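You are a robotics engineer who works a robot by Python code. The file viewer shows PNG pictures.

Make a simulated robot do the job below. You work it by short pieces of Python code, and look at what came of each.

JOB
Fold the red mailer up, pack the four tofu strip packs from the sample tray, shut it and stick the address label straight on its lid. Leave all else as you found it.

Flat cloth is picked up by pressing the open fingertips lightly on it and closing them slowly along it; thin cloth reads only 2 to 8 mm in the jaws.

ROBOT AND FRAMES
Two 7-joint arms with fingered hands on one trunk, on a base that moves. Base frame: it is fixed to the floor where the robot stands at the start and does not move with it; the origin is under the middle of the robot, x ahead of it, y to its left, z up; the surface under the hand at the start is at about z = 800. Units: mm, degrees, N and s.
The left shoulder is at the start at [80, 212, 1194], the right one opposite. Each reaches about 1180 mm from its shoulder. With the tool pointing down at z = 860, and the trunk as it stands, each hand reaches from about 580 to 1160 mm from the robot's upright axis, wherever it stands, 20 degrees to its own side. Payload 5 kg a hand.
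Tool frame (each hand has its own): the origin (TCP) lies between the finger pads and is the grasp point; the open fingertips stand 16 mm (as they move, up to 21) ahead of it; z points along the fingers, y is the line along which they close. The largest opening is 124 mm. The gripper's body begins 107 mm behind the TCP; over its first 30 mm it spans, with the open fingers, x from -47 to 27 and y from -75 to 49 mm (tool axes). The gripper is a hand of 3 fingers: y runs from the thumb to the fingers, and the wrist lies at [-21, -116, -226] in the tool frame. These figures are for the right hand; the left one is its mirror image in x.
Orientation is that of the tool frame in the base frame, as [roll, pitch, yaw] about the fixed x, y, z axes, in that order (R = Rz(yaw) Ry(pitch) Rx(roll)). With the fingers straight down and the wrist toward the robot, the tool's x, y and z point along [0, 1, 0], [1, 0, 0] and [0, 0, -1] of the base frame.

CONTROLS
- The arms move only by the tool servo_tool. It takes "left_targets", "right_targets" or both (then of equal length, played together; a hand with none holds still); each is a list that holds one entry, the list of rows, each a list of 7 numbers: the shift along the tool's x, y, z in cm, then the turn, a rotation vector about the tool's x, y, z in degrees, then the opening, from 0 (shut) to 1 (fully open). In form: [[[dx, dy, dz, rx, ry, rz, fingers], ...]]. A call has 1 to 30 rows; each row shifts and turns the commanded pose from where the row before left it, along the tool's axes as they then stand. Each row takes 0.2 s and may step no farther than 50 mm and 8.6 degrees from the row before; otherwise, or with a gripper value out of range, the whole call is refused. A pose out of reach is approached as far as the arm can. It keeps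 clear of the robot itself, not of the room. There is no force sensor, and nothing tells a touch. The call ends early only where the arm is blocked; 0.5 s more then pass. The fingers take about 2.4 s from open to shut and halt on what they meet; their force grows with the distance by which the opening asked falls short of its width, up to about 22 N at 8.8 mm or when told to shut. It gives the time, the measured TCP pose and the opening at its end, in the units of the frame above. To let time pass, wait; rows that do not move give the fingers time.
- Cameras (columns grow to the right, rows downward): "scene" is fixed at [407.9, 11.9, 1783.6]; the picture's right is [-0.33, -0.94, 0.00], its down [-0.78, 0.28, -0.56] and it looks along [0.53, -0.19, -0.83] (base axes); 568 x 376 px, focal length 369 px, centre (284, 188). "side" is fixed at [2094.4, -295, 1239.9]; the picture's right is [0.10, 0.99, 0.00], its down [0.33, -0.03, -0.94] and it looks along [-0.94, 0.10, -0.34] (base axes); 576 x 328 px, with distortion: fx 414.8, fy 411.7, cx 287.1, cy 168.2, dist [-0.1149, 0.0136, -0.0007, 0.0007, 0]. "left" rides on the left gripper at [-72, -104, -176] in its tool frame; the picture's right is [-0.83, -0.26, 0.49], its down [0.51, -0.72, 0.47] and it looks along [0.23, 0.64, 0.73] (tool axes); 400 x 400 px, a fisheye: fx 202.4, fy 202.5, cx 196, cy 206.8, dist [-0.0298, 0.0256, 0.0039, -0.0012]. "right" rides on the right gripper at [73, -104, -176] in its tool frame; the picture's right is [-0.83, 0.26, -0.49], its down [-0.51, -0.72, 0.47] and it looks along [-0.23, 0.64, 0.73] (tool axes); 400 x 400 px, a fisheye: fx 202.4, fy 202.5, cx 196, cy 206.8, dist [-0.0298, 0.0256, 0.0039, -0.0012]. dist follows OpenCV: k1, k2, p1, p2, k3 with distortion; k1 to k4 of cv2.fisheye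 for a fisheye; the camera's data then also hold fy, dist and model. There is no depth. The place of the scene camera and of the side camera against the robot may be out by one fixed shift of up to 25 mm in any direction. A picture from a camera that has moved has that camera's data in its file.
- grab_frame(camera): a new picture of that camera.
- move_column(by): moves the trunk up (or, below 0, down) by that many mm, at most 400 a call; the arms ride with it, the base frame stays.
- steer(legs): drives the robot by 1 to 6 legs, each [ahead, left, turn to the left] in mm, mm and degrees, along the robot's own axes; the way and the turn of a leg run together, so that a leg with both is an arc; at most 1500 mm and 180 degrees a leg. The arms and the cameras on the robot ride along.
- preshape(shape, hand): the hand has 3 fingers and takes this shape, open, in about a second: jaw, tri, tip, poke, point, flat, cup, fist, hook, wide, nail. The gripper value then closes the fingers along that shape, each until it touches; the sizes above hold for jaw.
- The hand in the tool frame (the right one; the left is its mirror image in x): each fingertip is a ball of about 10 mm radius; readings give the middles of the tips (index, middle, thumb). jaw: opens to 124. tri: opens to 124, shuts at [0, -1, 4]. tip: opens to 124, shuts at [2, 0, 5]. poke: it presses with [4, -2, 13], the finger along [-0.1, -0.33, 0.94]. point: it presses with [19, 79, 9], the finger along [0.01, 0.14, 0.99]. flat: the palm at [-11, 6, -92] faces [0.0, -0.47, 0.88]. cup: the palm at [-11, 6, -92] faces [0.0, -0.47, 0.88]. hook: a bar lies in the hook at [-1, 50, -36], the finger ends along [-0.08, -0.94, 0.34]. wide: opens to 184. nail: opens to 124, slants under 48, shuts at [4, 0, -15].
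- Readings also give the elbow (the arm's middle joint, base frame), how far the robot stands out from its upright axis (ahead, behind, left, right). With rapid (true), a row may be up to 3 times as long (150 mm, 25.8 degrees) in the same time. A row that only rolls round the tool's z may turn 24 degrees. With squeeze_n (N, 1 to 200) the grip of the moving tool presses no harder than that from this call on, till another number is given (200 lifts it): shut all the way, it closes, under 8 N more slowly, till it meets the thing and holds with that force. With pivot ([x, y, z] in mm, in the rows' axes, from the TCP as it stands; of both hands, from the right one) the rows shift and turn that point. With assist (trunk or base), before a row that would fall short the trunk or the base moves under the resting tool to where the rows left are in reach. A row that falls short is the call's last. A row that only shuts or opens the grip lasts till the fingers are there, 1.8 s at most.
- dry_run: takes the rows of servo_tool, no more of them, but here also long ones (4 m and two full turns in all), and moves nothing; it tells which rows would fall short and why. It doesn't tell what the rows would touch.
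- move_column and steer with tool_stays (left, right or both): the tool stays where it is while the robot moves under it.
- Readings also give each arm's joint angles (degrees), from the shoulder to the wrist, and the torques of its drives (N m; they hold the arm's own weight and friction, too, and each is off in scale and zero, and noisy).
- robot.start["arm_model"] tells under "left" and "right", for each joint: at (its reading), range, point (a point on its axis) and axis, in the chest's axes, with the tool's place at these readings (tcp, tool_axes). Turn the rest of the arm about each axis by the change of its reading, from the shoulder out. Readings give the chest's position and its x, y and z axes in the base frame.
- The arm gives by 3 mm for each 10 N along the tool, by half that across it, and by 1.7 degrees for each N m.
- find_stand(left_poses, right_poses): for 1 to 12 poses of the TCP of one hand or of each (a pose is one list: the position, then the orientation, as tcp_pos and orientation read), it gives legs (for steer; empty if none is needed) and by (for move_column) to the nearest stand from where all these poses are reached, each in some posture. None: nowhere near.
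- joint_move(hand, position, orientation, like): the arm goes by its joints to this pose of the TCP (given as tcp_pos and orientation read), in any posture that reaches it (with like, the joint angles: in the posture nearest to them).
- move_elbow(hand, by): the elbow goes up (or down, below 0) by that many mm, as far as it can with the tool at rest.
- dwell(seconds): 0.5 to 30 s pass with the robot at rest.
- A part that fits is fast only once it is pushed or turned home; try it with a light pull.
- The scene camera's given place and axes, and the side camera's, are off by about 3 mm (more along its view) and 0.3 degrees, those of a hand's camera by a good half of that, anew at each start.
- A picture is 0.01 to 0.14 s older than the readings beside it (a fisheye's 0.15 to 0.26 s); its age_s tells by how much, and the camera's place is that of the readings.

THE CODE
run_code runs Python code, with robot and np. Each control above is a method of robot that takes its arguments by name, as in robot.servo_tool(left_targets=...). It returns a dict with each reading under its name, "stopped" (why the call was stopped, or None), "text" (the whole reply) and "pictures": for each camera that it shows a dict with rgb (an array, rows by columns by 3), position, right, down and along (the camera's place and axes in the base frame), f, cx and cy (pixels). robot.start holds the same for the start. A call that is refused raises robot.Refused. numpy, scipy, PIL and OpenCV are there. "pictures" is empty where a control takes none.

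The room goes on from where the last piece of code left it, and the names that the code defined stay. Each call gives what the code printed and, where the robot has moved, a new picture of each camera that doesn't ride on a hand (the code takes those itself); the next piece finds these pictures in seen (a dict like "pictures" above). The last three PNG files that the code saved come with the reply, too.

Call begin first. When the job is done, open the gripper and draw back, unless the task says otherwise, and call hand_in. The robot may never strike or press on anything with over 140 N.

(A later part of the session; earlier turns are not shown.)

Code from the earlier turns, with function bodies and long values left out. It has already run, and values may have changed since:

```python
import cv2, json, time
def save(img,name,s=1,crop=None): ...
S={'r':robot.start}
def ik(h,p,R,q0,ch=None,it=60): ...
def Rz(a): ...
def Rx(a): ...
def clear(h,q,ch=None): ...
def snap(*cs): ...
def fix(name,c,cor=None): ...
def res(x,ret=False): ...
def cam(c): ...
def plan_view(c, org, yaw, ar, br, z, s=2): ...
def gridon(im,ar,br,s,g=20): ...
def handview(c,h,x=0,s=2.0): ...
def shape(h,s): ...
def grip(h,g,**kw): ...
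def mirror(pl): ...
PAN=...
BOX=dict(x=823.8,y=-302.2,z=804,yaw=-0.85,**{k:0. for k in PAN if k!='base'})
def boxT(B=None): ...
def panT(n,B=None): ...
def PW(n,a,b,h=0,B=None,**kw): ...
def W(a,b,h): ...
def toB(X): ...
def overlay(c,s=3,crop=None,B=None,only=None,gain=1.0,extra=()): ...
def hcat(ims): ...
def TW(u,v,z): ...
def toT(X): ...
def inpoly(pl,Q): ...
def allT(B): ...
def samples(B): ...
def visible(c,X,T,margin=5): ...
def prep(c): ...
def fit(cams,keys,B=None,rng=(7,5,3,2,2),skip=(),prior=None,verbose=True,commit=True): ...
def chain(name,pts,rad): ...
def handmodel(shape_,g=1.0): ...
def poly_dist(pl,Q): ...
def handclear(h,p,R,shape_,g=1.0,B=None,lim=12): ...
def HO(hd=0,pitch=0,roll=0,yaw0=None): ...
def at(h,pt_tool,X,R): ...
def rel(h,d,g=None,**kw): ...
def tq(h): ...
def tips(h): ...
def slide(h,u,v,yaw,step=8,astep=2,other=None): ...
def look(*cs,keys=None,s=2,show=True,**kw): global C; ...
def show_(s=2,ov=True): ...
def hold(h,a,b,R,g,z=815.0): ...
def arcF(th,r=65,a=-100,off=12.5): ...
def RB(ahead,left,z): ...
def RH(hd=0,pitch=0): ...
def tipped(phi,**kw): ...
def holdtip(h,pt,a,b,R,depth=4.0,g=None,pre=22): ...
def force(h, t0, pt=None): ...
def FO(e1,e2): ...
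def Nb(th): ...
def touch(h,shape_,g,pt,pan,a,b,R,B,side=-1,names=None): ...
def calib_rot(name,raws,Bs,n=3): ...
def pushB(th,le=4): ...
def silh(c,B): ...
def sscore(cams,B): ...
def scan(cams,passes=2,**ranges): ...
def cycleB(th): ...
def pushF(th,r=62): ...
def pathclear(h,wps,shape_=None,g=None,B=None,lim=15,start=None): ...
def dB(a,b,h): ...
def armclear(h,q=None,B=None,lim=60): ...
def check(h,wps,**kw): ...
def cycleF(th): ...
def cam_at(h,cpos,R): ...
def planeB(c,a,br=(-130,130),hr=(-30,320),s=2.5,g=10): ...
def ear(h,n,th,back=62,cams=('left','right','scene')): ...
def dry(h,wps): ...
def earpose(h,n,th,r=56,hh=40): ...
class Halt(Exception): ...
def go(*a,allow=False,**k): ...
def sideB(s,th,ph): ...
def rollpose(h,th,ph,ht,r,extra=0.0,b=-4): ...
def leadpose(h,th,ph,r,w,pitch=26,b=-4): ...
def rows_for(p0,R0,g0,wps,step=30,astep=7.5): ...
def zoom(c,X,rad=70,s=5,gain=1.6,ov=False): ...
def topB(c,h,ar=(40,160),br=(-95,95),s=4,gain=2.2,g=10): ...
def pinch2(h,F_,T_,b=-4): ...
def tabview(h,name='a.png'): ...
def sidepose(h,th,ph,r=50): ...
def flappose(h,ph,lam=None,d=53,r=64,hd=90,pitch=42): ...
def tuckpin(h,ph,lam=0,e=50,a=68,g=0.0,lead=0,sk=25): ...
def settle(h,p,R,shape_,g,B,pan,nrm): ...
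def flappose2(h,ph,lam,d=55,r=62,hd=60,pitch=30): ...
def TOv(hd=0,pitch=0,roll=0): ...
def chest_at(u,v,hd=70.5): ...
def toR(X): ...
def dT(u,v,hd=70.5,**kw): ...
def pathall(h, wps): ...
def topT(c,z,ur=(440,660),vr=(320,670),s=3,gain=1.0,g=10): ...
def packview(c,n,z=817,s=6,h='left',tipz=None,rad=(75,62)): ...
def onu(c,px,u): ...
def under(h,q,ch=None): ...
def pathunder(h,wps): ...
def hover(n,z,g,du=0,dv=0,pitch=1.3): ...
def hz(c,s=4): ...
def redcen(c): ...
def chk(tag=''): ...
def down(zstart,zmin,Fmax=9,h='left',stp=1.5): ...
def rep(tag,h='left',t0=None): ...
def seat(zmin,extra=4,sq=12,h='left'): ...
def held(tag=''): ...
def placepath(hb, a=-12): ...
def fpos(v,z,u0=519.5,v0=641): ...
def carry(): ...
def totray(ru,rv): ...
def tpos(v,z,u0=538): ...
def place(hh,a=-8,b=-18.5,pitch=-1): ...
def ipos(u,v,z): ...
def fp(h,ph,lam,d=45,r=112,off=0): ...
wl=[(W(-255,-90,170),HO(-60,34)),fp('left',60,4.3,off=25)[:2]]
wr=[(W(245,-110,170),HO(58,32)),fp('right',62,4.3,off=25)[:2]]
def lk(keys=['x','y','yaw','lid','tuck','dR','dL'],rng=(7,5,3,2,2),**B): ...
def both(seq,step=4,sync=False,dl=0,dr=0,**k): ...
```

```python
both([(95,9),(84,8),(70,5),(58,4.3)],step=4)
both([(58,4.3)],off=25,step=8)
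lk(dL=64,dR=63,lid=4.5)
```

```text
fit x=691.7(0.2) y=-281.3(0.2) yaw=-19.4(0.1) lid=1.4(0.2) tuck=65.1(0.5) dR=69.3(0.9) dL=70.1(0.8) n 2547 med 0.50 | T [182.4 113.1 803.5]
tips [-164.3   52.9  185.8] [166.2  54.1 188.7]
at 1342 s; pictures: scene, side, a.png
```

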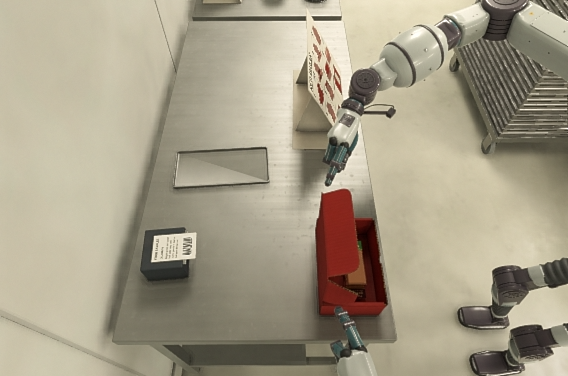

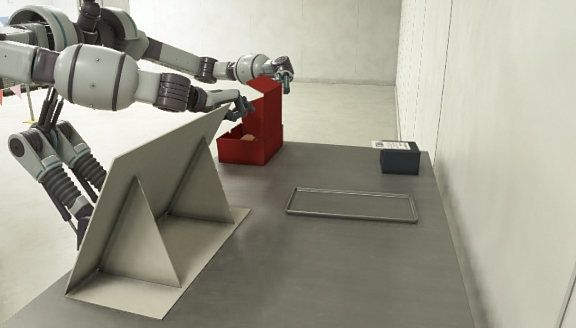

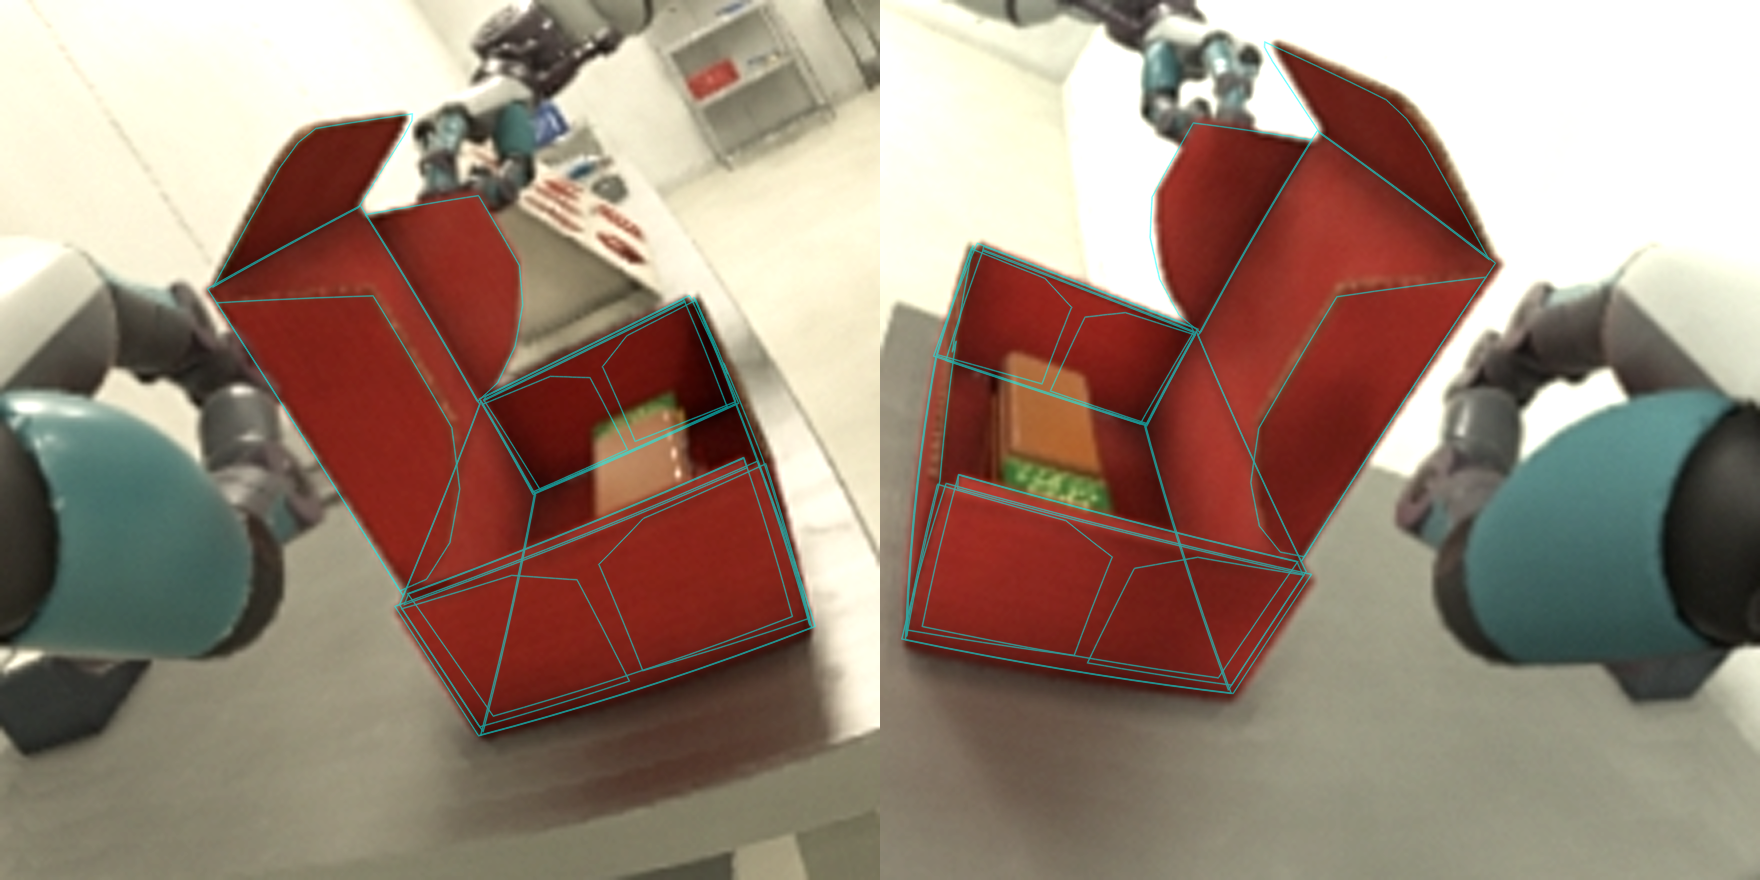

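```python
def sp(h,ph,lam,rt=108,g=0.62,hd=45,pitch=8,gapf=0,gapt=0,k=1.0,B0=None):
    """thumb on the flap, index behind the lid"""
    s=1 if h=='right' else -1; n='dR' if s>0 else 'dL'; B=dict(BOX if B0 is None else B0,**{n:ph,'lid':lam})
    Y=Rz(BOX['yaw']); R=Y@Rx(k*(lam-8))@Y.T@HO(s*hd,pitch)
    nm,X,r=handmodel('jaw',g); X=X*([1,1,1] if s>0 else [-1,1,1]); T=X[nm=='thumbT'][-1]; I=X[nm=='indexT'][-1]
    Rl,tl=panT('lid',B); Rf,tf=panT(n,B)
    A=np.array([Rl[:,2],Rf[:,2],Rl[:,1]]); b=np.array([Rl[:,2]@(tl-R@I)-12.5-gapf,Rf[:,2]@(tf-R@T)-12.5-gapt,Rl[:,1]@(tl-R@T)+154.5+rt])
    p=np.linalg.solve(A,b); return p,R,g,B,(Rf.T@(p+R@T-tf)),(Rl.T@(p+R@I-tl))
path=[(70,1.4,6,40),(70,1.4,6,10),(80,3,4,0),(94,4,2,0),(94,10,0,0),(94,20,0,0),(94,30,0,0),(94,40,0,0),(94,50,0,0),(94,55,0,0)]
for h in ('left','right'):
    q=np.array(S['r'][h+'_joint angles'],float)
    for ph,lam,gf,gt in path:
        p,R,g,B,T,I=sp(h,ph,lam,gapf=gf,gapt=gt)
        for _ in range(4): q,e=ik(h,p,R,q)
        print(h,ph,lam,np.round(toB(p)),'d_t %.0f'%(abs(T[0])-110),'I',np.round([I[0],I[1]-154.5]),handclear(h,p,R,'jaw',g,B,15),{k:v for k,v in clear(h,q).items() if v[0]<120},np.round(q),'%.2f'%e)
```

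```text
left 70 1.4 [-148.   66.  190.] d_t 67 I [-108.  111.] {'lid': (6.0, 'indexT'), 'tuck': (14.3, 'index'), 'dL': (7.8, 'indexT')} {} [113.  47. -78.  93.  89. -57.   1.] 0.00
left 70 1.4 [-116.   66.  190.] d_t 56 I [-76. 111.] {'lid': (6.0, 'indexT'), 'tuck': (14.3, 'index'), 'dL': (10.0, 'thumbT')} {} [113.  44. -78.  93.  87. -56.   4.] 0.00
left 80 3 [-96.  61. 189.] d_t 50 I [-56. 111.] {'lid': (4.0, 'indexT'), 'tuck': (11.7, 'thumb'), 'dL': (-0.0, 'thumbT')} {} [113.  43. -79.  95.  84. -55.   8.] 0.00
left 94 4 [-84.  57. 189.] d_t 49 I [-44. 111.] {'lid': (2.0, 'indexT'), 'tuck': (-0.0, 'thumb'), 'dL': (-0.0, 'thumbT')} {} [113.  43. -79.  96.  82. -54.  10.] 0.00
left 94 10 [-84.  43. 186.] d_t 51 I [-44. 111.] {'lid': (-0.0, 'indexT'), 'tuck': (0.2, 'thumb'), 'dL': (0.0, 'thumbT')} {} [112.  46. -80. 102.  74. -50.  14.] 0.00
left 94 20 [-84.  25. 178.] d_t 51 I [-44. 111.] {'lid': (0.0, 'indexT'), 'tuck': (0.2, 'thumb'), 'dL': (-0.0, 'thumbT')} {} [110.  50. -81. 111.  58. -45.  22.] 0.00
left 94 30 [-84.   8. 167.] d_t 51 I [-44. 111.] {'lid': (0.0, 'indexT'), 'tuck': (0.2, 'thumb'), 'dL': (-0.0, 'thumbT')} {} [105.  52. -80. 118.  39. -42.  31.] 0.00
left 94 40 [-84.  -6. 154.] d_t 51 I [-44. 111.] {'lid': (-0.0, 'indexT'), 'tuck': (0.2, 'thumb'), 'dL': (-0.0, 'thumbT')} {} [ 97.  54. -77. 123.  19. -40.  38.] 0.00
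left 94 50 [-84. -19. 138.] d_t 51 I [-44. 111.] {'lid': (0.0, 'indexT'), 'tuck': (0.2, 'thumb'), 'dL': (-0.0, 'thumbT')} {} [ 87.  54. -73. 125.  -2. -39.  44.] 0.00
left 94 55 [-84. -24. 130.] d_t 51 I [-44. 111.] {'lid': (-0.0, 'indexT'), 'tuck': (0.2, 'thumb'), 'eFL': (14.3, 'thumbT'), 'dL': (0.0, 'thumbT'), 'sL': (10.1, 'thumbT'), 'pL': (8.1, 'thumbT'), 'iL': (11.2, 'thumbT')} {} [ 81.  54. -71. 125. -12. -38.  47.] 0.00
right 70 1.4 [148.  66. 190.] d_t 67 I [108. 111.] {'lid': (6.0, 'indexT'), 'tuck': (14.3, 'index'), 'dR': (7.8, 'indexT')} {} [-24. 143.  36.  92. 147. -24. -29.] 0.00
right 70 1.4 [116.  66. 190.] d_t 56 I [ 76. 111.] {'lid': (6.0, 'indexT'), 'tuck': (14.3, 'index'), 'dR': (10.0, 'thumbT')} {} [-25. 145.  38.  93. 141. -24. -22.] 0.00
right 80 3 [ 96.  61. 189.] d_t 50 I [ 56. 111.] {'lid': (4.0, 'indexT'), 'tuck': (11.7, 'thumb'), 'dR': (-0.0, 'thumbT')} {} [-26. 145.  40.  95. 133. -21. -15.] 0.00
right 94 4 [ 84.  57. 189.] d_t 49 I [ 44. 111.] {'lid': (2.0, 'indexT'), 'tuck': (-0.0, 'thumb'), 'dR': (-0.0, 'thumbT')} {} [-26. 145.  41.  96. 127. -20.  -9.] 0.00
right 94 10 [ 84.  43. 186.] d_t 51 I [ 44. 111.] {'lid': (-0.0, 'indexT'), 'tuck': (0.2, 'thumb'), 'dR': (-0.0, 'thumbT')} {} [-23. 145.  36. 103. 111. -11.   5.] 0.00
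right 94 20 [ 84.  25. 178.] d_t 51 I [ 44. 111.] {'lid': (-0.0, 'indexT'), 'tuck': (0.2, 'thumb'), 'dR': (-0.0, 'thumbT')} {} [-35. 133.  54. 111.  56. -21.  43.] 0.00
right 94 30 [ 84.   8. 167.] d_t 51 I [ 44. 111.] {'lid': (-0.0, 'indexT'), 'tuck': (0.2, 'thumb'), 'dR': (0.0, 'thumbT')} {} [-47. 126.  65. 118.  30. -28.  54.] 0.00
right 94 40 [ 84.  -6. 154.] d_t 51 I [ 44. 111.] {'lid': (0.0, 'indexT'), 'tuck': (0.2, 'thumb'), 'dR': (-0.0, 'thumbT')} {} [-58. 122.  74. 123.   8. -33.  61.] 0.00
right 94 50 [ 84. -19. 138.] d_t 51 I [ 44. 111.] {'lid': (-0.0, 'indexT'), 'tuck': (0.2, 'thumb'), 'dR': (-0.0, 'thumbT')} {} [-64. 121.  73. 125. -17. -38.  73.] 0.00
right 94 55 [ 84. -24. 130.] d_t 51 I [ 44. 111.] {'lid': (0.0, 'indexT'), 'tuck': (0.2, 'thumb'), 'eFR': (14.3, 'thumbT'), 'dR': (0.0, 'thumbT'), 'sR': (10.1, 'thumbT'), 'pR': (8.0, 'thumbT'), 'iR': (10.9, 'thumbT')} {} [-64. 122.  68. 126. -29. -41.  80.] 0.00
at 1342 s; pictures: none, as the robot has not moved
```

```python
res=[]
for hd in (35,45,55):
  for pitch in (8,16,24,32):
    for g in (0.55,0.65,0.75):
      for rt in (100,110):
        p,R,g_,B,T,I=sp('right',94,30,rt=rt,g=g,hd=hd,pitch=pitch)
        nm,X,r=handmodel('jaw',g); Xw=X@R.T+p; out={}
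        for n in ('tuck','lid','dR'):
            Rr,t=panT(n,B); Q=(Xw-t)@Rr; d=np.hypot(poly_dist(PAN[n][2],Q[:,:2]),np.maximum(np.abs(Q[:,2]+1.25)-1.25,0))-r
            m=np.array([not k.endswith('T') for k in nm]); out[n]=round(d[m].min(),1)
        dt=T[0]-110
        if 40<dt<55: res.append((hd,pitch,g,rt,round(dt),np.round([I[0],I[1]-154.5]),out))
for x in res: print(x)
```

```text
(35, 24, 0.55, 100, 54, array([ 64., 126.]), {'tuck': np.float64(5.0), 'lid': np.float64(2.6), 'dR': np.float64(2.3)})
(35, 24, 0.55, 110, 54, array([ 64., 136.]), {'tuck': np.float64(5.5), 'lid': np.float64(2.6), 'dR': np.float64(2.3)})
(35, 32, 0.55, 100, 51, array([ 68., 138.]), {'tuck': np.float64(3.8), 'lid': np.float64(1.6), 'dR': np.float64(3.0)})
(35, 32, 0.55, 110, 51, array([ 68., 148.]), {'tuck': np.float64(3.6), 'lid': np.float64(3.3), 'dR': np.float64(3.0)})
(45, 8, 0.55, 100, 45, array([ 50., 103.]), {'tuck': np.float64(1.3), 'lid': np.float64(3.8), 'dR': np.float64(1.4)})
(45, 8, 0.55, 110, 45, array([ 50., 113.]), {'tuck': np.float64(3.2), 'lid': np.float64(3.8), 'dR': np.float64(1.4)})
(45, 8, 0.65, 100, 53, array([ 41., 104.]), {'tuck': np.float64(-2.7), 'lid': np.float64(2.7), 'dR': np.float64(0.6)})
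(45, 8, 0.65, 110, 53, array([ 41., 114.]), {'tuck': np.float64(-0.2), 'lid': np.float64(2.7), 'dR': np.float64(0.6)})
(45, 16, 0.55, 100, 45, array([ 52., 115.]), {'tuck': np.float64(7.1), 'lid': np.float64(3.1), 'dR': np.float64(2.3)})
(45, 16, 0.55, 110, 45, array([ 52., 125.]), {'tuck': np.float64(7.2), 'lid': np.float64(3.1), 'dR': np.float64(2.3)})
(45, 16, 0.65, 100, 53, array([ 43., 118.]), {'tuck': np.float64(3.4), 'lid': np.float64(2.0), 'dR': np.float64(1.6)})
(45, 16, 0.65, 110, 53, array([ 43., 128.]), {'tuck': np.float64(4.3), 'lid': np.float64(2.0), 'dR': np.float64(1.6)})
(45, 24, 0.55, 100, 43, array([ 55., 127.]), {'tuck': np.float64(4.8), 'lid': np.float64(2.3), 'dR': np.float64(3.2)})
(45, 24, 0.55, 110, 43, array([ 55., 137.]), {'tuck': np.float64(4.6), 'lid': np.float64(2.3), 'dR': np.float64(3.2)})
(45, 24, 0.65, 100, 52, array([ 47., 131.]), {'tuck': np.float64(2.6), 'lid': np.float64(1.2), 'dR': np.float64(2.5)})
(45, 24, 0.65, 110, 52, array([ 47., 141.]), {'tuck': np.float64(2.6), 'lid': np.float64(1.2), 'dR': np.float64(2.5)})
(45, 32, 0.55, 100, 41, array([ 59., 139.]), {'tuck': np.float64(3.2), 'lid': np.float64(1.5), 'dR': np.float64(4.0)})
(45, 32, 0.55, 110, 41, array([ 59., 149.]), {'tuck': np.float64(3.9), 'lid': np.float64(3.8), 'dR': np.float64(4.0)})
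(45, 32, 0.65, 100, 49, array([ 51., 144.]), {'tuck': np.float64(1.6), 'lid': np.float64(0.7), 'dR': np.float64(3.4)})
(45, 32, 0.65, 110, 49, array([ 51., 154.]), {'tuck': np.float64(5.6), 'lid': np.float64(6.0), 'dR': np.float64(3.4)})
(55, 8, 0.75, 100, 46, array([ 22., 106.]), {'tuck': np.float64(-4.7), 'lid': np.float64(1.7), 'dR': np.float64(-0.8)})
(55, 8, 0.75, 110, 46, array([ 22., 116.]), {'tuck': np.float64(-2.7), 'lid': np.float64(2.0), 'dR': np.float64(0.2)})
(55, 16, 0.75, 100, 46, array([ 24., 122.]), {'tuck': np.float64(0.8), 'lid': np.float64(0.3), 'dR': np.float64(1.4)})
(55, 16, 0.75, 110, 46, array([ 24., 132.]), {'tuck': np.float64(2.1), 'lid': np.float64(1.5), 'dR': np.float64(1.4)})
(55, 24, 0.75, 100, 45, array([ 29., 137.]), {'tuck': np.float64(1.4), 'lid': np.float64(0.5), 'dR': np.float64(2.5)})
(55, 24, 0.75, 110, 45, array([ 29., 147.]), {'tuck': np.float64(5.0), 'lid': np.float64(5.4), 'dR': np.float64(2.5)})
(55, 32, 0.75, 100, 43, array([ 35., 151.]), {'tuck': np.float64(7.3), 'lid': np.float64(8.1), 'dR': np.float64(3.5)})
(55, 32, 0.75, 110, 43, array([ 35., 161.]), {'tuck': np.float64(15.8), 'lid': np.float64(17.0), 'dR': np.float64(3.5)})
at 1342 s; pictures: none, as the robot has not moved
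```

```python
KW=dict(rt=110,g=0.55,hd=45,pitch=16,k=0.88)
wl=[(W(-240,20,185),HO(-55,22))]; wr=[(W(240,10,185),HO(52,22))]
print(pathclear('left',wl,lim=40),pathclear('right',wr,lim=40)); pathall('right',wr)
for h,w in (('left',wl),('right',wr)): print(handclear(h,*w[0],'jaw',1,None,50))
go(left=wl,right=wr,step=15)
shape('left','jaw'); shape('right','jaw'); print(grip('left',0.55,squeeze_n=200),grip('right',0.55,squeeze_n=200))
wl=[sp('left',70,1.4,gapf=12,gapt=70,**KW)[:3],sp('left',70,1.4,gapf=8,gapt=10,**KW)[:3]]
wr=[sp('right',70,1.4,gapf=12,gapt=70,**KW)[:3],sp('right',70,1.4,gapf=8,gapt=10,**KW)[:3]]
pathall('left',wl); pathall('right',wr)
seq=[(80,3,4),(94,4,2),(94,20,0),(94,35,0),(94,55,0)]
for h,w in (('left',wl),('right',wr)): print(dry(h,w+[sp(h,a,b,gapf=c,**KW)[:3] for a,b,c in seq]))
```

```text
{'dL': (30.4, 'indexT', 0)} {'dR': (32.5, 'indexT', 0)}
right arm-box [] room {'card': (113, 'hand'), 'wall': (545, 'fing'), 'disp': (484, 'hand'), 'table': (215, 'hand')} hand-box {'dR': (32.5, 'indexT', 0)} | every row is in reach
{'dL': (45.3, 'indexT')}
{'dR': (44.2, 'indexT')}
left at [ 471.8 -182.5  989.6] err [-0.1  0.2  1.1] ang 0.4 w 119.2 q [ 96.  62. -63. 101. 105. -42. -29.]
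right at [ 921.6 -352.6  987.5] err [ 0.3 -1.  -1. ] ang 0.2 w 118.7 q [-36. 115.  54. 103. 141. -22. -52.]
68.4 66.5
left arm-box [] room {'card': (496, 'fing'), 'wall': (482, 'fing'), 'disp': (423, 'hand'), 'table': (259, 'hand')} hand-box {'dL': (10.1, 'thumbT', 1), 'lid': (8.0, 'indexT', 1), 'tuck': (14.9, 'index', 1)} | every row is in reach
right arm-box [] room {'card': (142, 'hand'), 'wall': (482, 'fing'), 'disp': (416, 'hand'), 'table': (246, 'hand')} hand-box {'dR': (9.5, 'thumbT', 1), 'lid': (8.0, 'indexT', 1), 'tuck': (14.9, 'index', 1)} | every row is in reach
every row is in reach
every row is in reach
at 1350 s; pictures: scene, side
```

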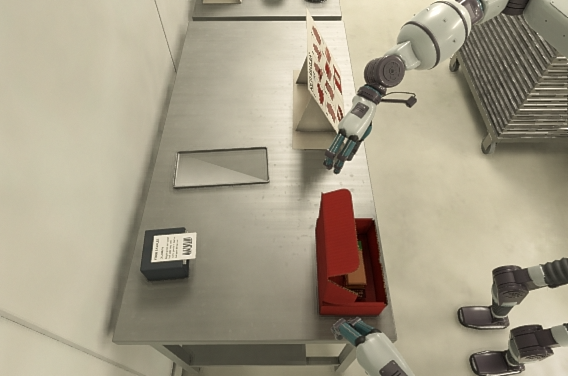

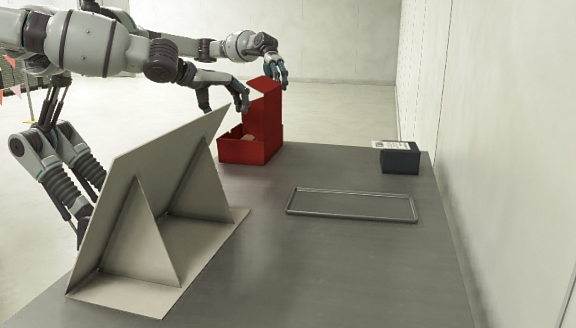

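```python
go(left=wl[:1],right=wr[:1],step=15,quiet=True); go(left=wl[1:],right=wr[1:],step=8,sync=False)
def lk(keys=['x','y','yaw','lid','tuck','dR','dL'],rng=(7,5,3,2,2),**B):
    BOX.update(B); look('left','right','scene','side',keys=keys,show=False,rng=rng)
    save(hcat([overlay(C['left'],4,crop=(110,110,330,330),gain=1.2),overlay(C['right'],4,crop=(70,110,290,330),gain=1.2)]),'a.png')
    Rl,tl=panT('lid')
    for h in ('left','right'):
        t=(tips(h)-tl)@Rl-[0,154.5,0]; print(h,'tips(a,r,d)',np.round(t,1).tolist())
lk()
```

```text
left at [ 605.3 -177.9 1000.9] err [ 0.5 -1.9 -1. ] ang 0.1 w 68.4 q [107.  47. -72.  96.  83. -50.   5.]
right at [ 824.2 -252.8 1001.1] err [-1.2  0.9 -0.8] ang 0.3 w 67.6 q [-29. 138.  44.  96. 132. -18. -19.]
fit x=690.7(0.2) y=-282.8(0.2) yaw=-19.7(0.1) lid=0.3(0.2) tuck=64.5(0.4) dR=72.8(0.4) dL=69.9(0.5) n 2207 med 0.71 | T [182.  111.4 803.5]
left tips(a,r,d) [[-79.0, 126.2, -18.3], [-96.2, 123.9, -35.0], [-145.2, 107.4, 39.3]]
right tips(a,r,d) [[79.8, 125.0, -20.3], [95.4, 123.5, -38.3], [146.1, 107.2, 35.3]]
at 1356 s; pictures: scene, side, a.png
```

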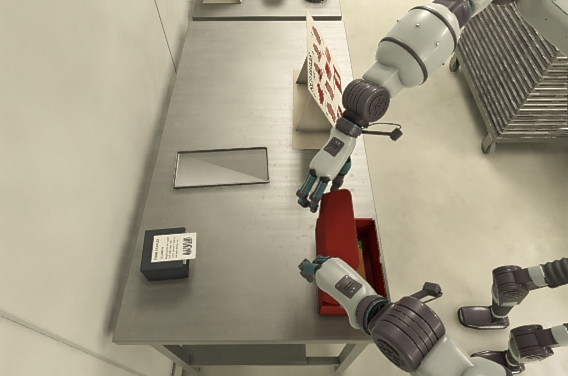

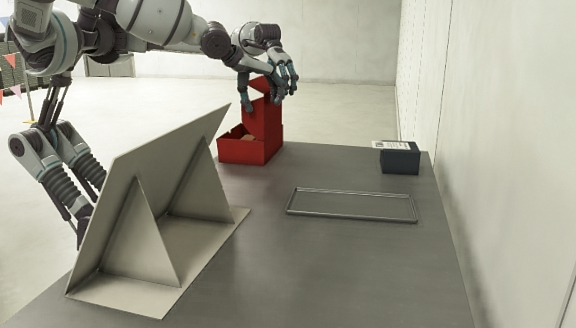

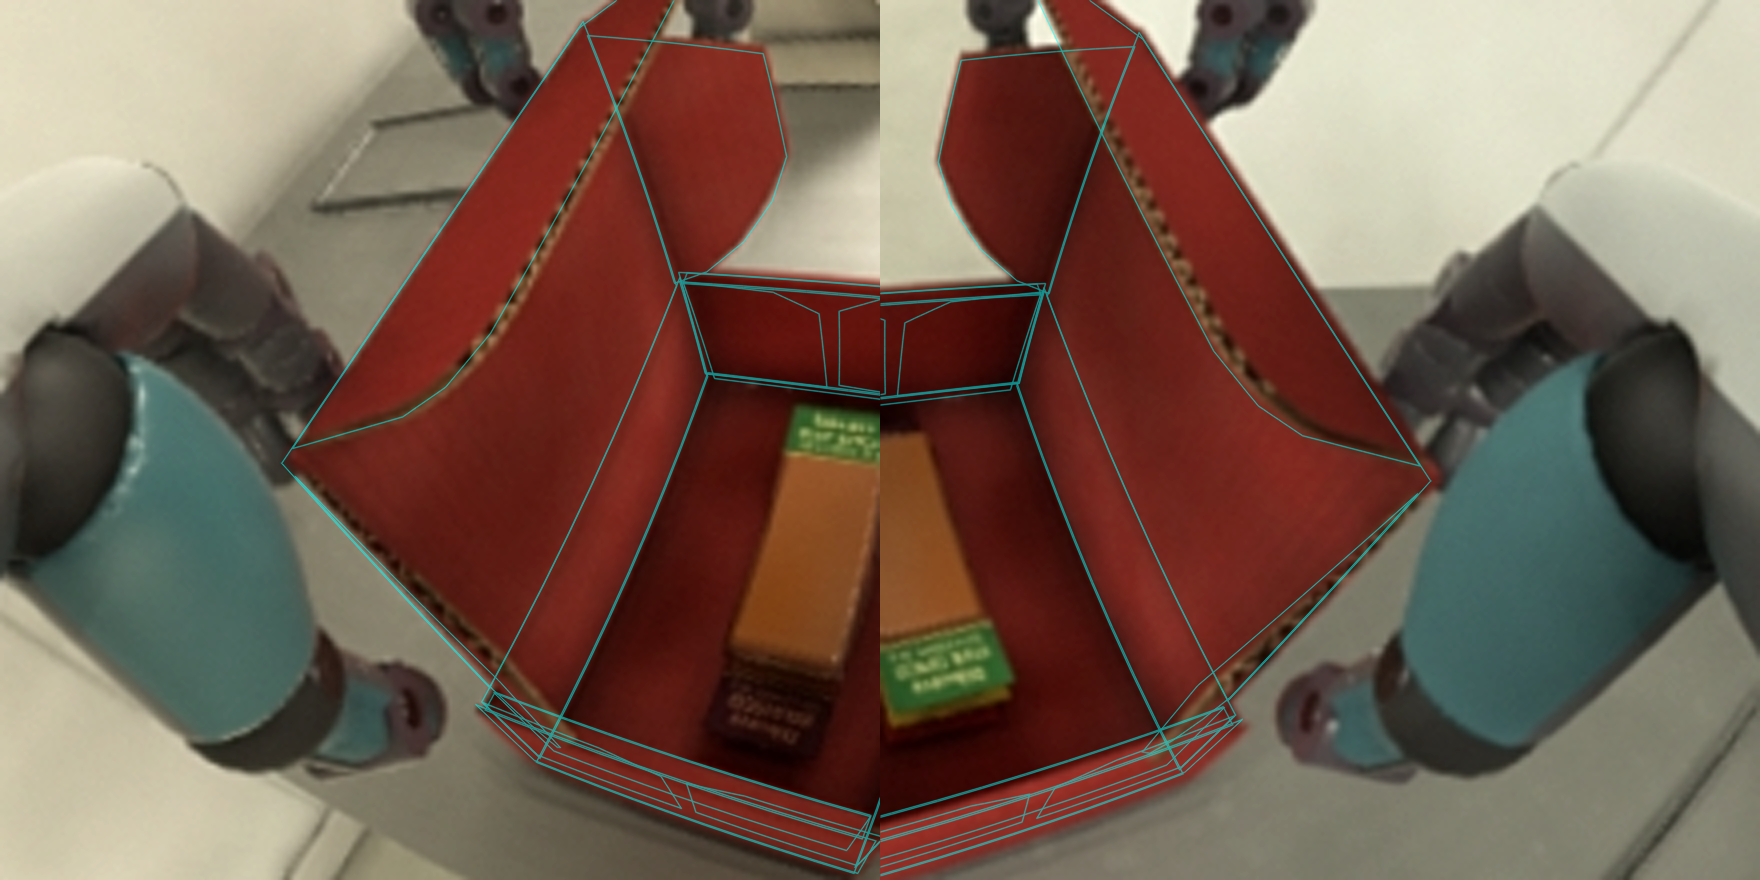

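```python
BOX.update(x=691.4,y=-281.8,yaw=-19.5)
def both2(seq,step=3,sync=False,dl=0,dr=0,**k):
    kw=dict(KW,**k)
    wl=[sp('left',a+dl,b,gapf=c,**kw)[:3] for a,b,c in seq]; wr=[sp('right',a+dr,b,gapf=c,**kw)[:3] for a,b,c in seq]
    return go(left=wl,right=wr,step=step,astep=2,sync=sync,quiet=True)
both2([(72,1.5,6),(82,3,4),(95,4,2),(95,10,0)],sync=True)
lk(dL=95,dR=95,lid=10)
```

```text
fit x=690.0(0.2) y=-283.1(0.2) yaw=-19.6(0.1) lid=8.7(0.1) tuck=63.3(0.4) dR=93.6(0.4) dL=95.2(0.6) n 1932 med 0.52 | T [181.4 110.8 803.5]
left tips(a,r,d) [[-50.8, 125.9, -12.1], [-67.9, 123.3, -28.9], [-118.2, 107.6, 44.5]]
right tips(a,r,d) [[53.5, 124.9, -11.1], [69.2, 123.1, -29.0], [119.4, 108.0, 45.2]]
at 1360 s; pictures: scene, side, a.png
```

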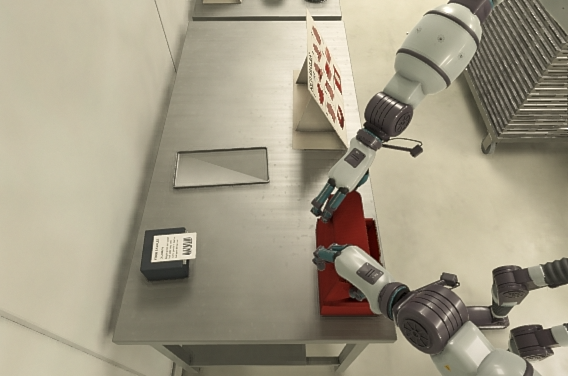

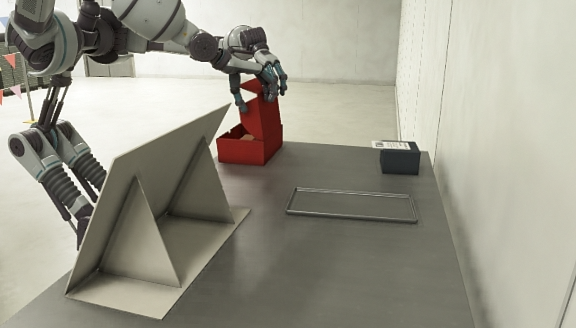

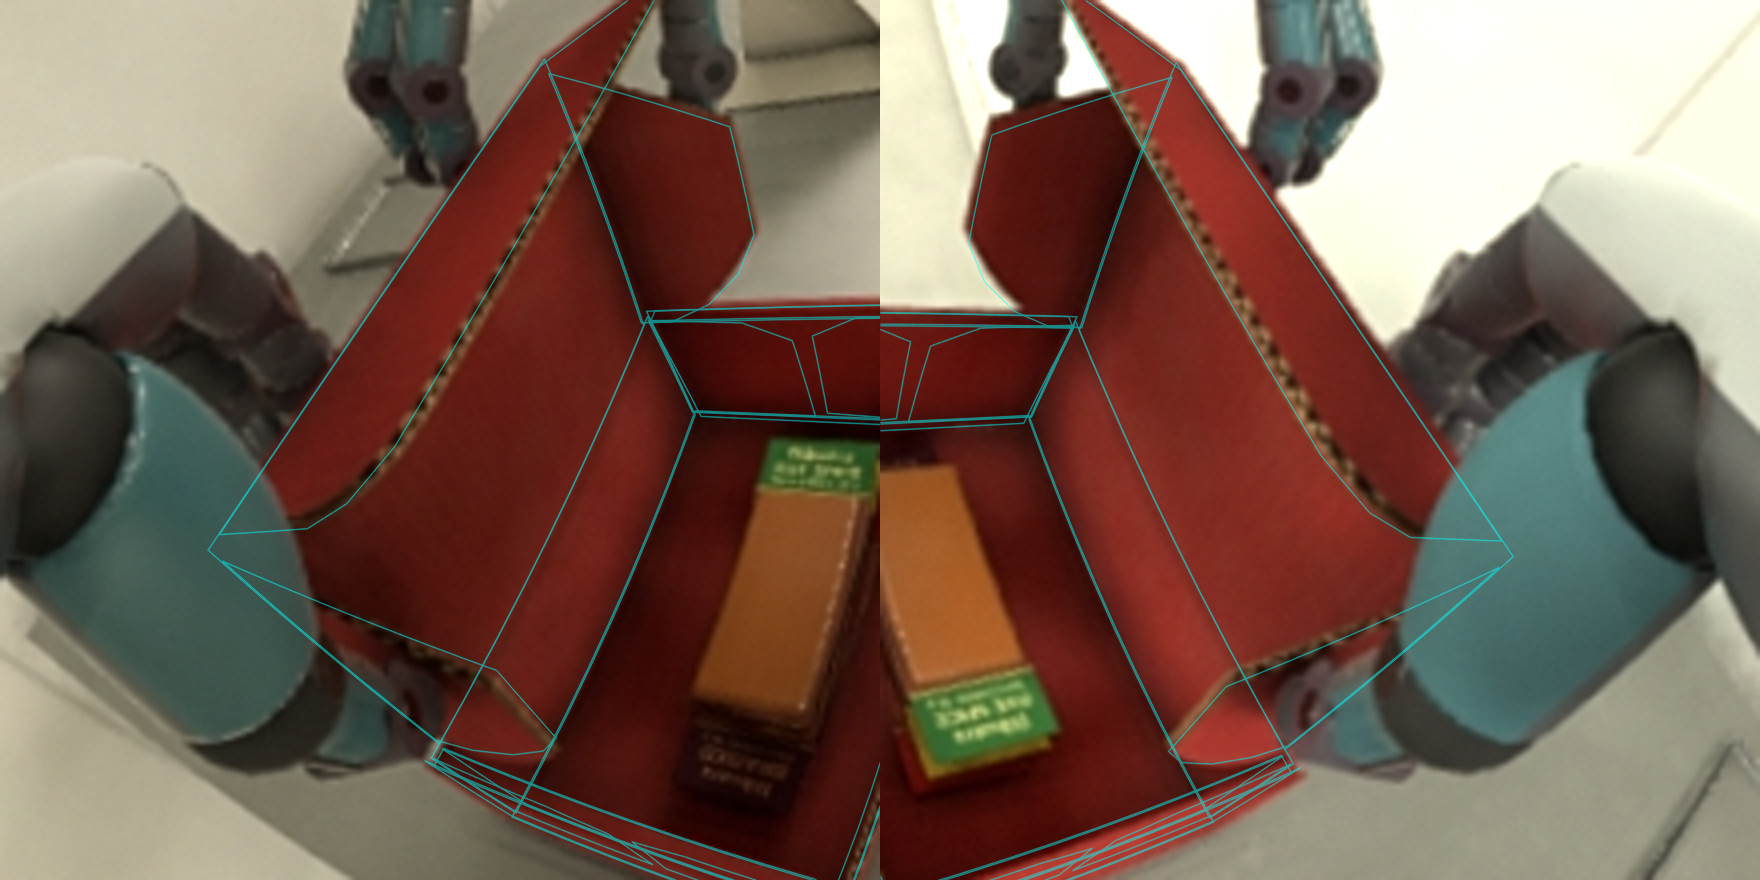

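```python
BOX.update(x=690.7,y=-282.5,yaw=-19.55)
tl0,tr0=tq('left'),tq('right')
both2([(95,15,0),(95,20,0)])
lk(dL=95,dR=95,lid=18)
print(force('left',tl0),force('right',tr0))
save(cv2.resize(C['side']['rgb'][60:180,200:320],None,fx=7,fy=7,interpolation=cv2.INTER_CUBIC),'b.png')
```

```text
fit x=688.7(0.2) y=-287.0(0.2) yaw=-19.4(0.1) lid=16.8(0.1) tuck=63.6(0.3) dR=92.7(0.4) dL=94.2(0.4) n 2083 med 0.51 | T [181.5 106.8 803.5]
left tips(a,r,d) [[-51.6, 123.9, -11.0], [-68.7, 120.9, -28.7], [-119.6, 105.0, 44.8]]
right tips(a,r,d) [[51.3, 122.3, -10.4], [68.9, 120.9, -27.4], [118.2, 105.1, 47.3]]
[ 2.8  2.  -0.1] [ 0.5 -3.2 -0.7]
at 1363 s; pictures: scene, side, a.png, b.png
```

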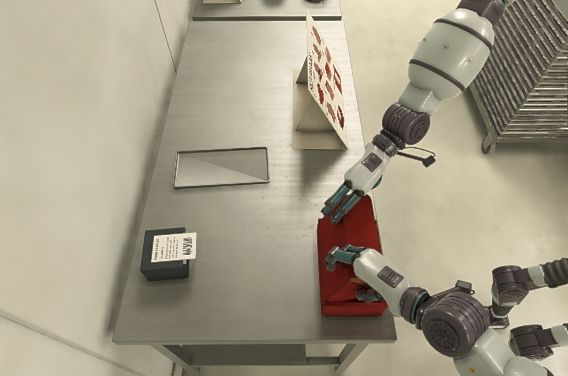

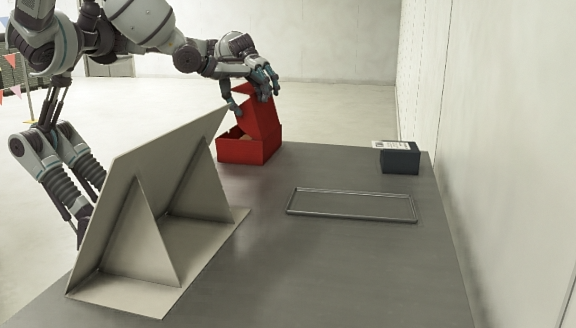

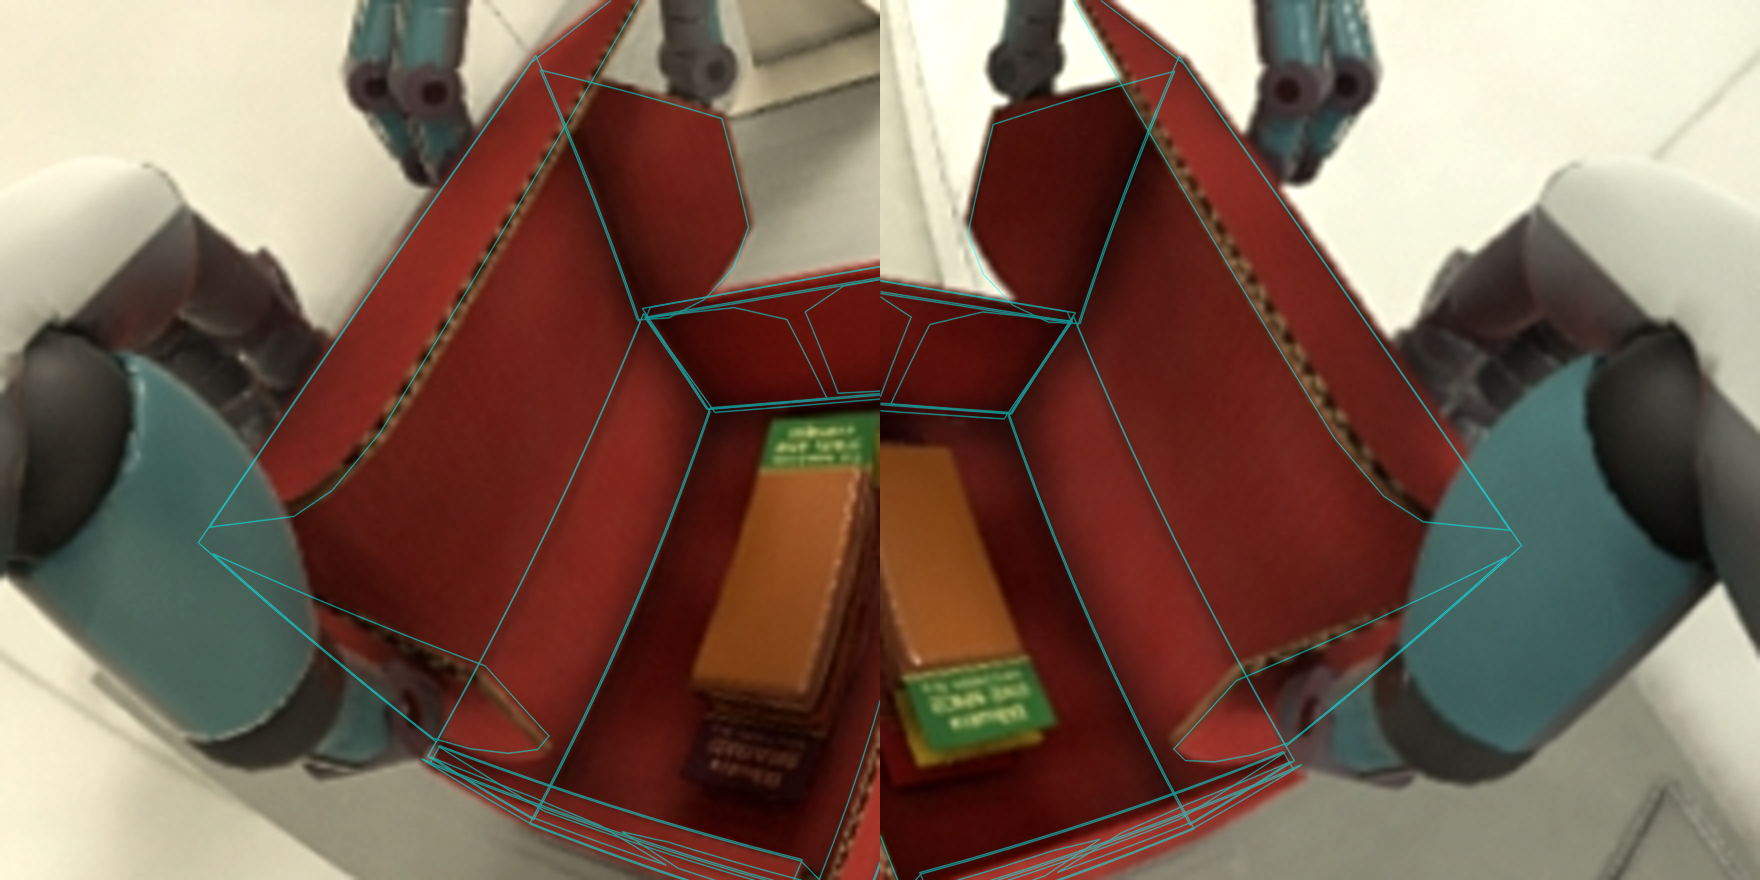

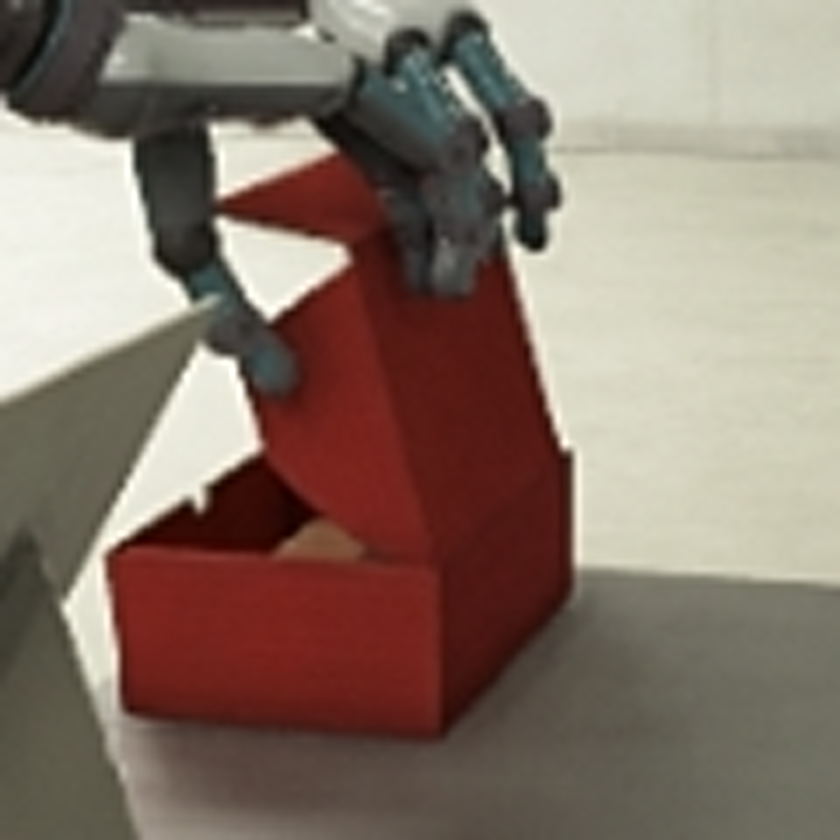

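```python
BOX.update(x=690.7,y=-282.5,yaw=-19.55)
def arc(seq,step=3,**k):
    wl=[sp('left',a,b,**dict(KW,rt=c,**k))[:3] for a,b,c in seq]; wr=[sp('right',a,b,**dict(KW,rt=c,**k))[:3] for a,b,c in seq]
    return go(left=wl,right=wr,step=step,astep=2,sync=False,quiet=True)
arc([(95,24,108),(95,30,106.5),(95,36,105)])
lk(dL=94,dR=93,lid=33,x=688.7,y=-287)
save(cv2.resize(C['side']['rgb'][60:180,190:310],None,fx=7,fy=7,interpolation=cv2.INTER_CUBIC),'b.png')
```

```text
fit x=688.3(0.2) y=-287.8(0.2) yaw=-19.5(0.1) lid=32.2(0.1) tuck=65.5(0.3) dR=92.9(0.4) dL=94.6(0.5) n 2096 med 0.53 | T [181.4 105.9 803.5]
left tips(a,r,d) [[-51.4, 114.7, -9.8], [-68.1, 112.9, -27.1], [-117.9, 98.0, 47.0]]
right tips(a,r,d) [[52.8, 115.1, -9.5], [69.5, 113.3, -26.8], [119.2, 99.7, 47.9]]
at 1366 s; pictures: scene, side, a.png, b.png
```

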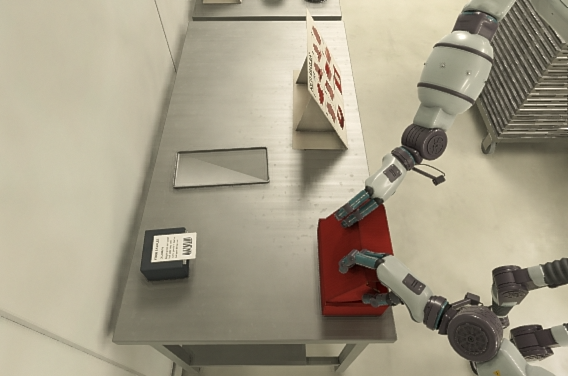

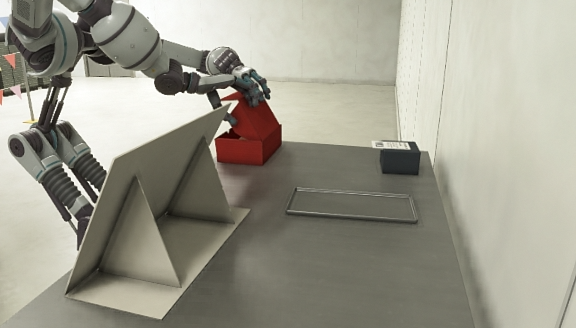

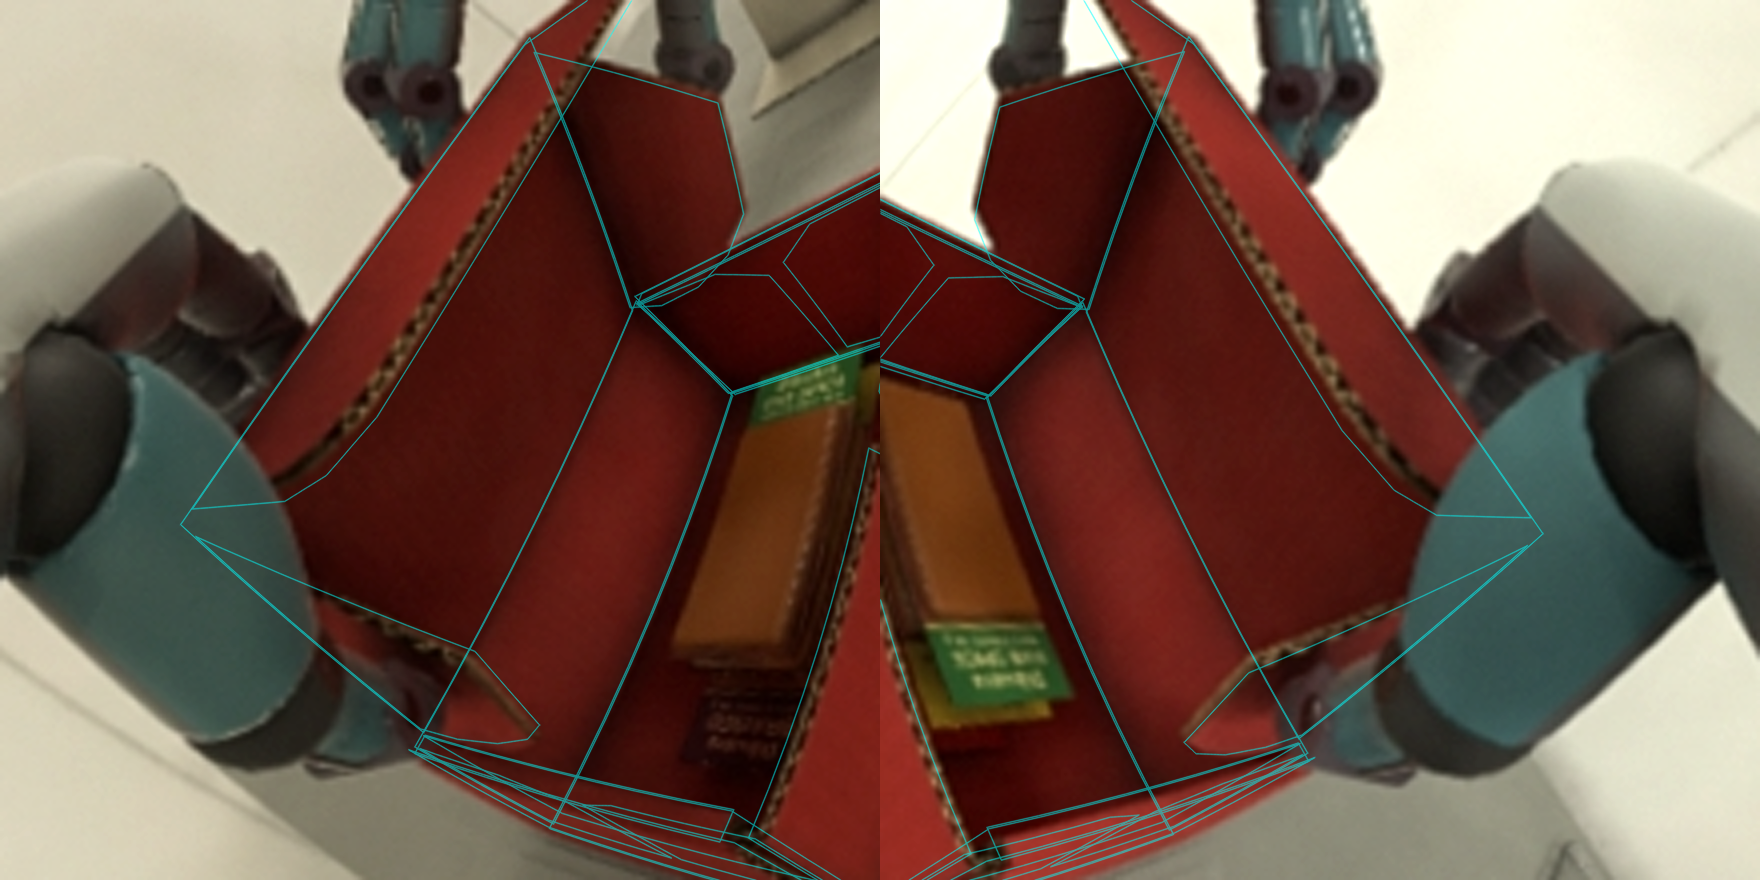

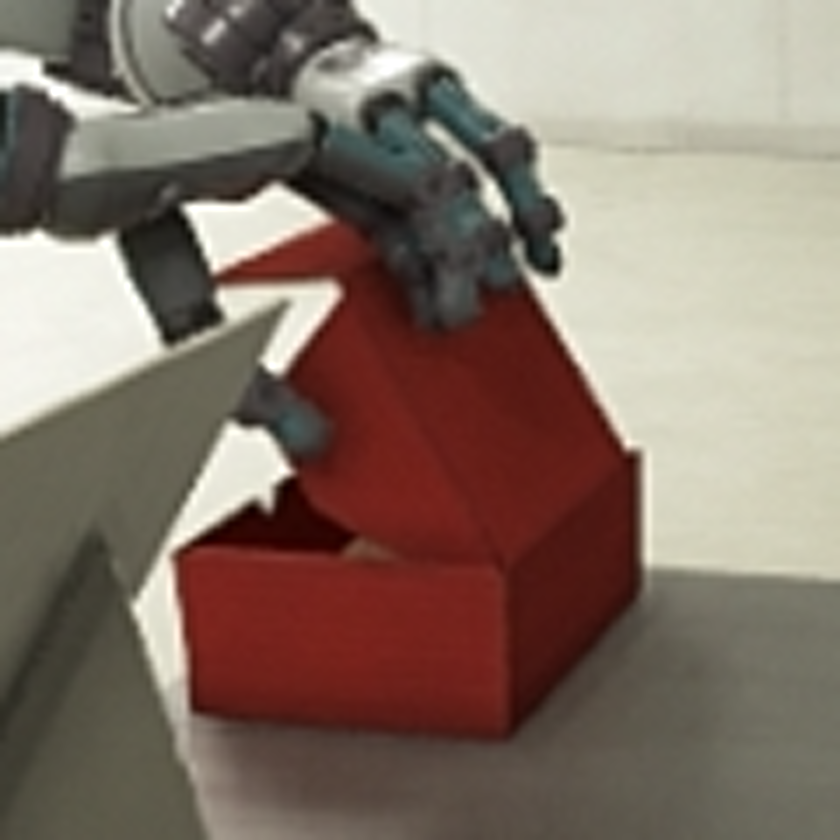

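```python
BOX.update(x=690.7,y=-282.5,yaw=-19.55)
arc([(94,42,105.5),(94,48,106),(93,54,107)])
lk(dL=92,dR=92,lid=50,x=688.3,y=-287.8)
save(cv2.resize(C['side']['rgb'][60:180,190:310],None,fx=7,fy=7,interpolation=cv2.INTER_CUBIC),'b.png')
```

```text
fit x=686.1(0.2) y=-289.5(0.2) yaw=-19.4(0.1) lid=50.1(0.1) tuck=65.5(0.4) dR=92.4(0.4) dL=93.5(0.5) n 1844 med 0.50 | T [179.9 103.5 803.5]
left tips(a,r,d) [[-52.6, 110.6, -9.9], [-69.2, 108.1, -27.2], [-119.1, 95.7, 47.4]]
right tips(a,r,d) [[55.6, 111.3, -8.5], [72.8, 107.6, -26.6], [121.6, 96.1, 48.8]]
at 1370 s; pictures: scene, side, a.png, b.png
```

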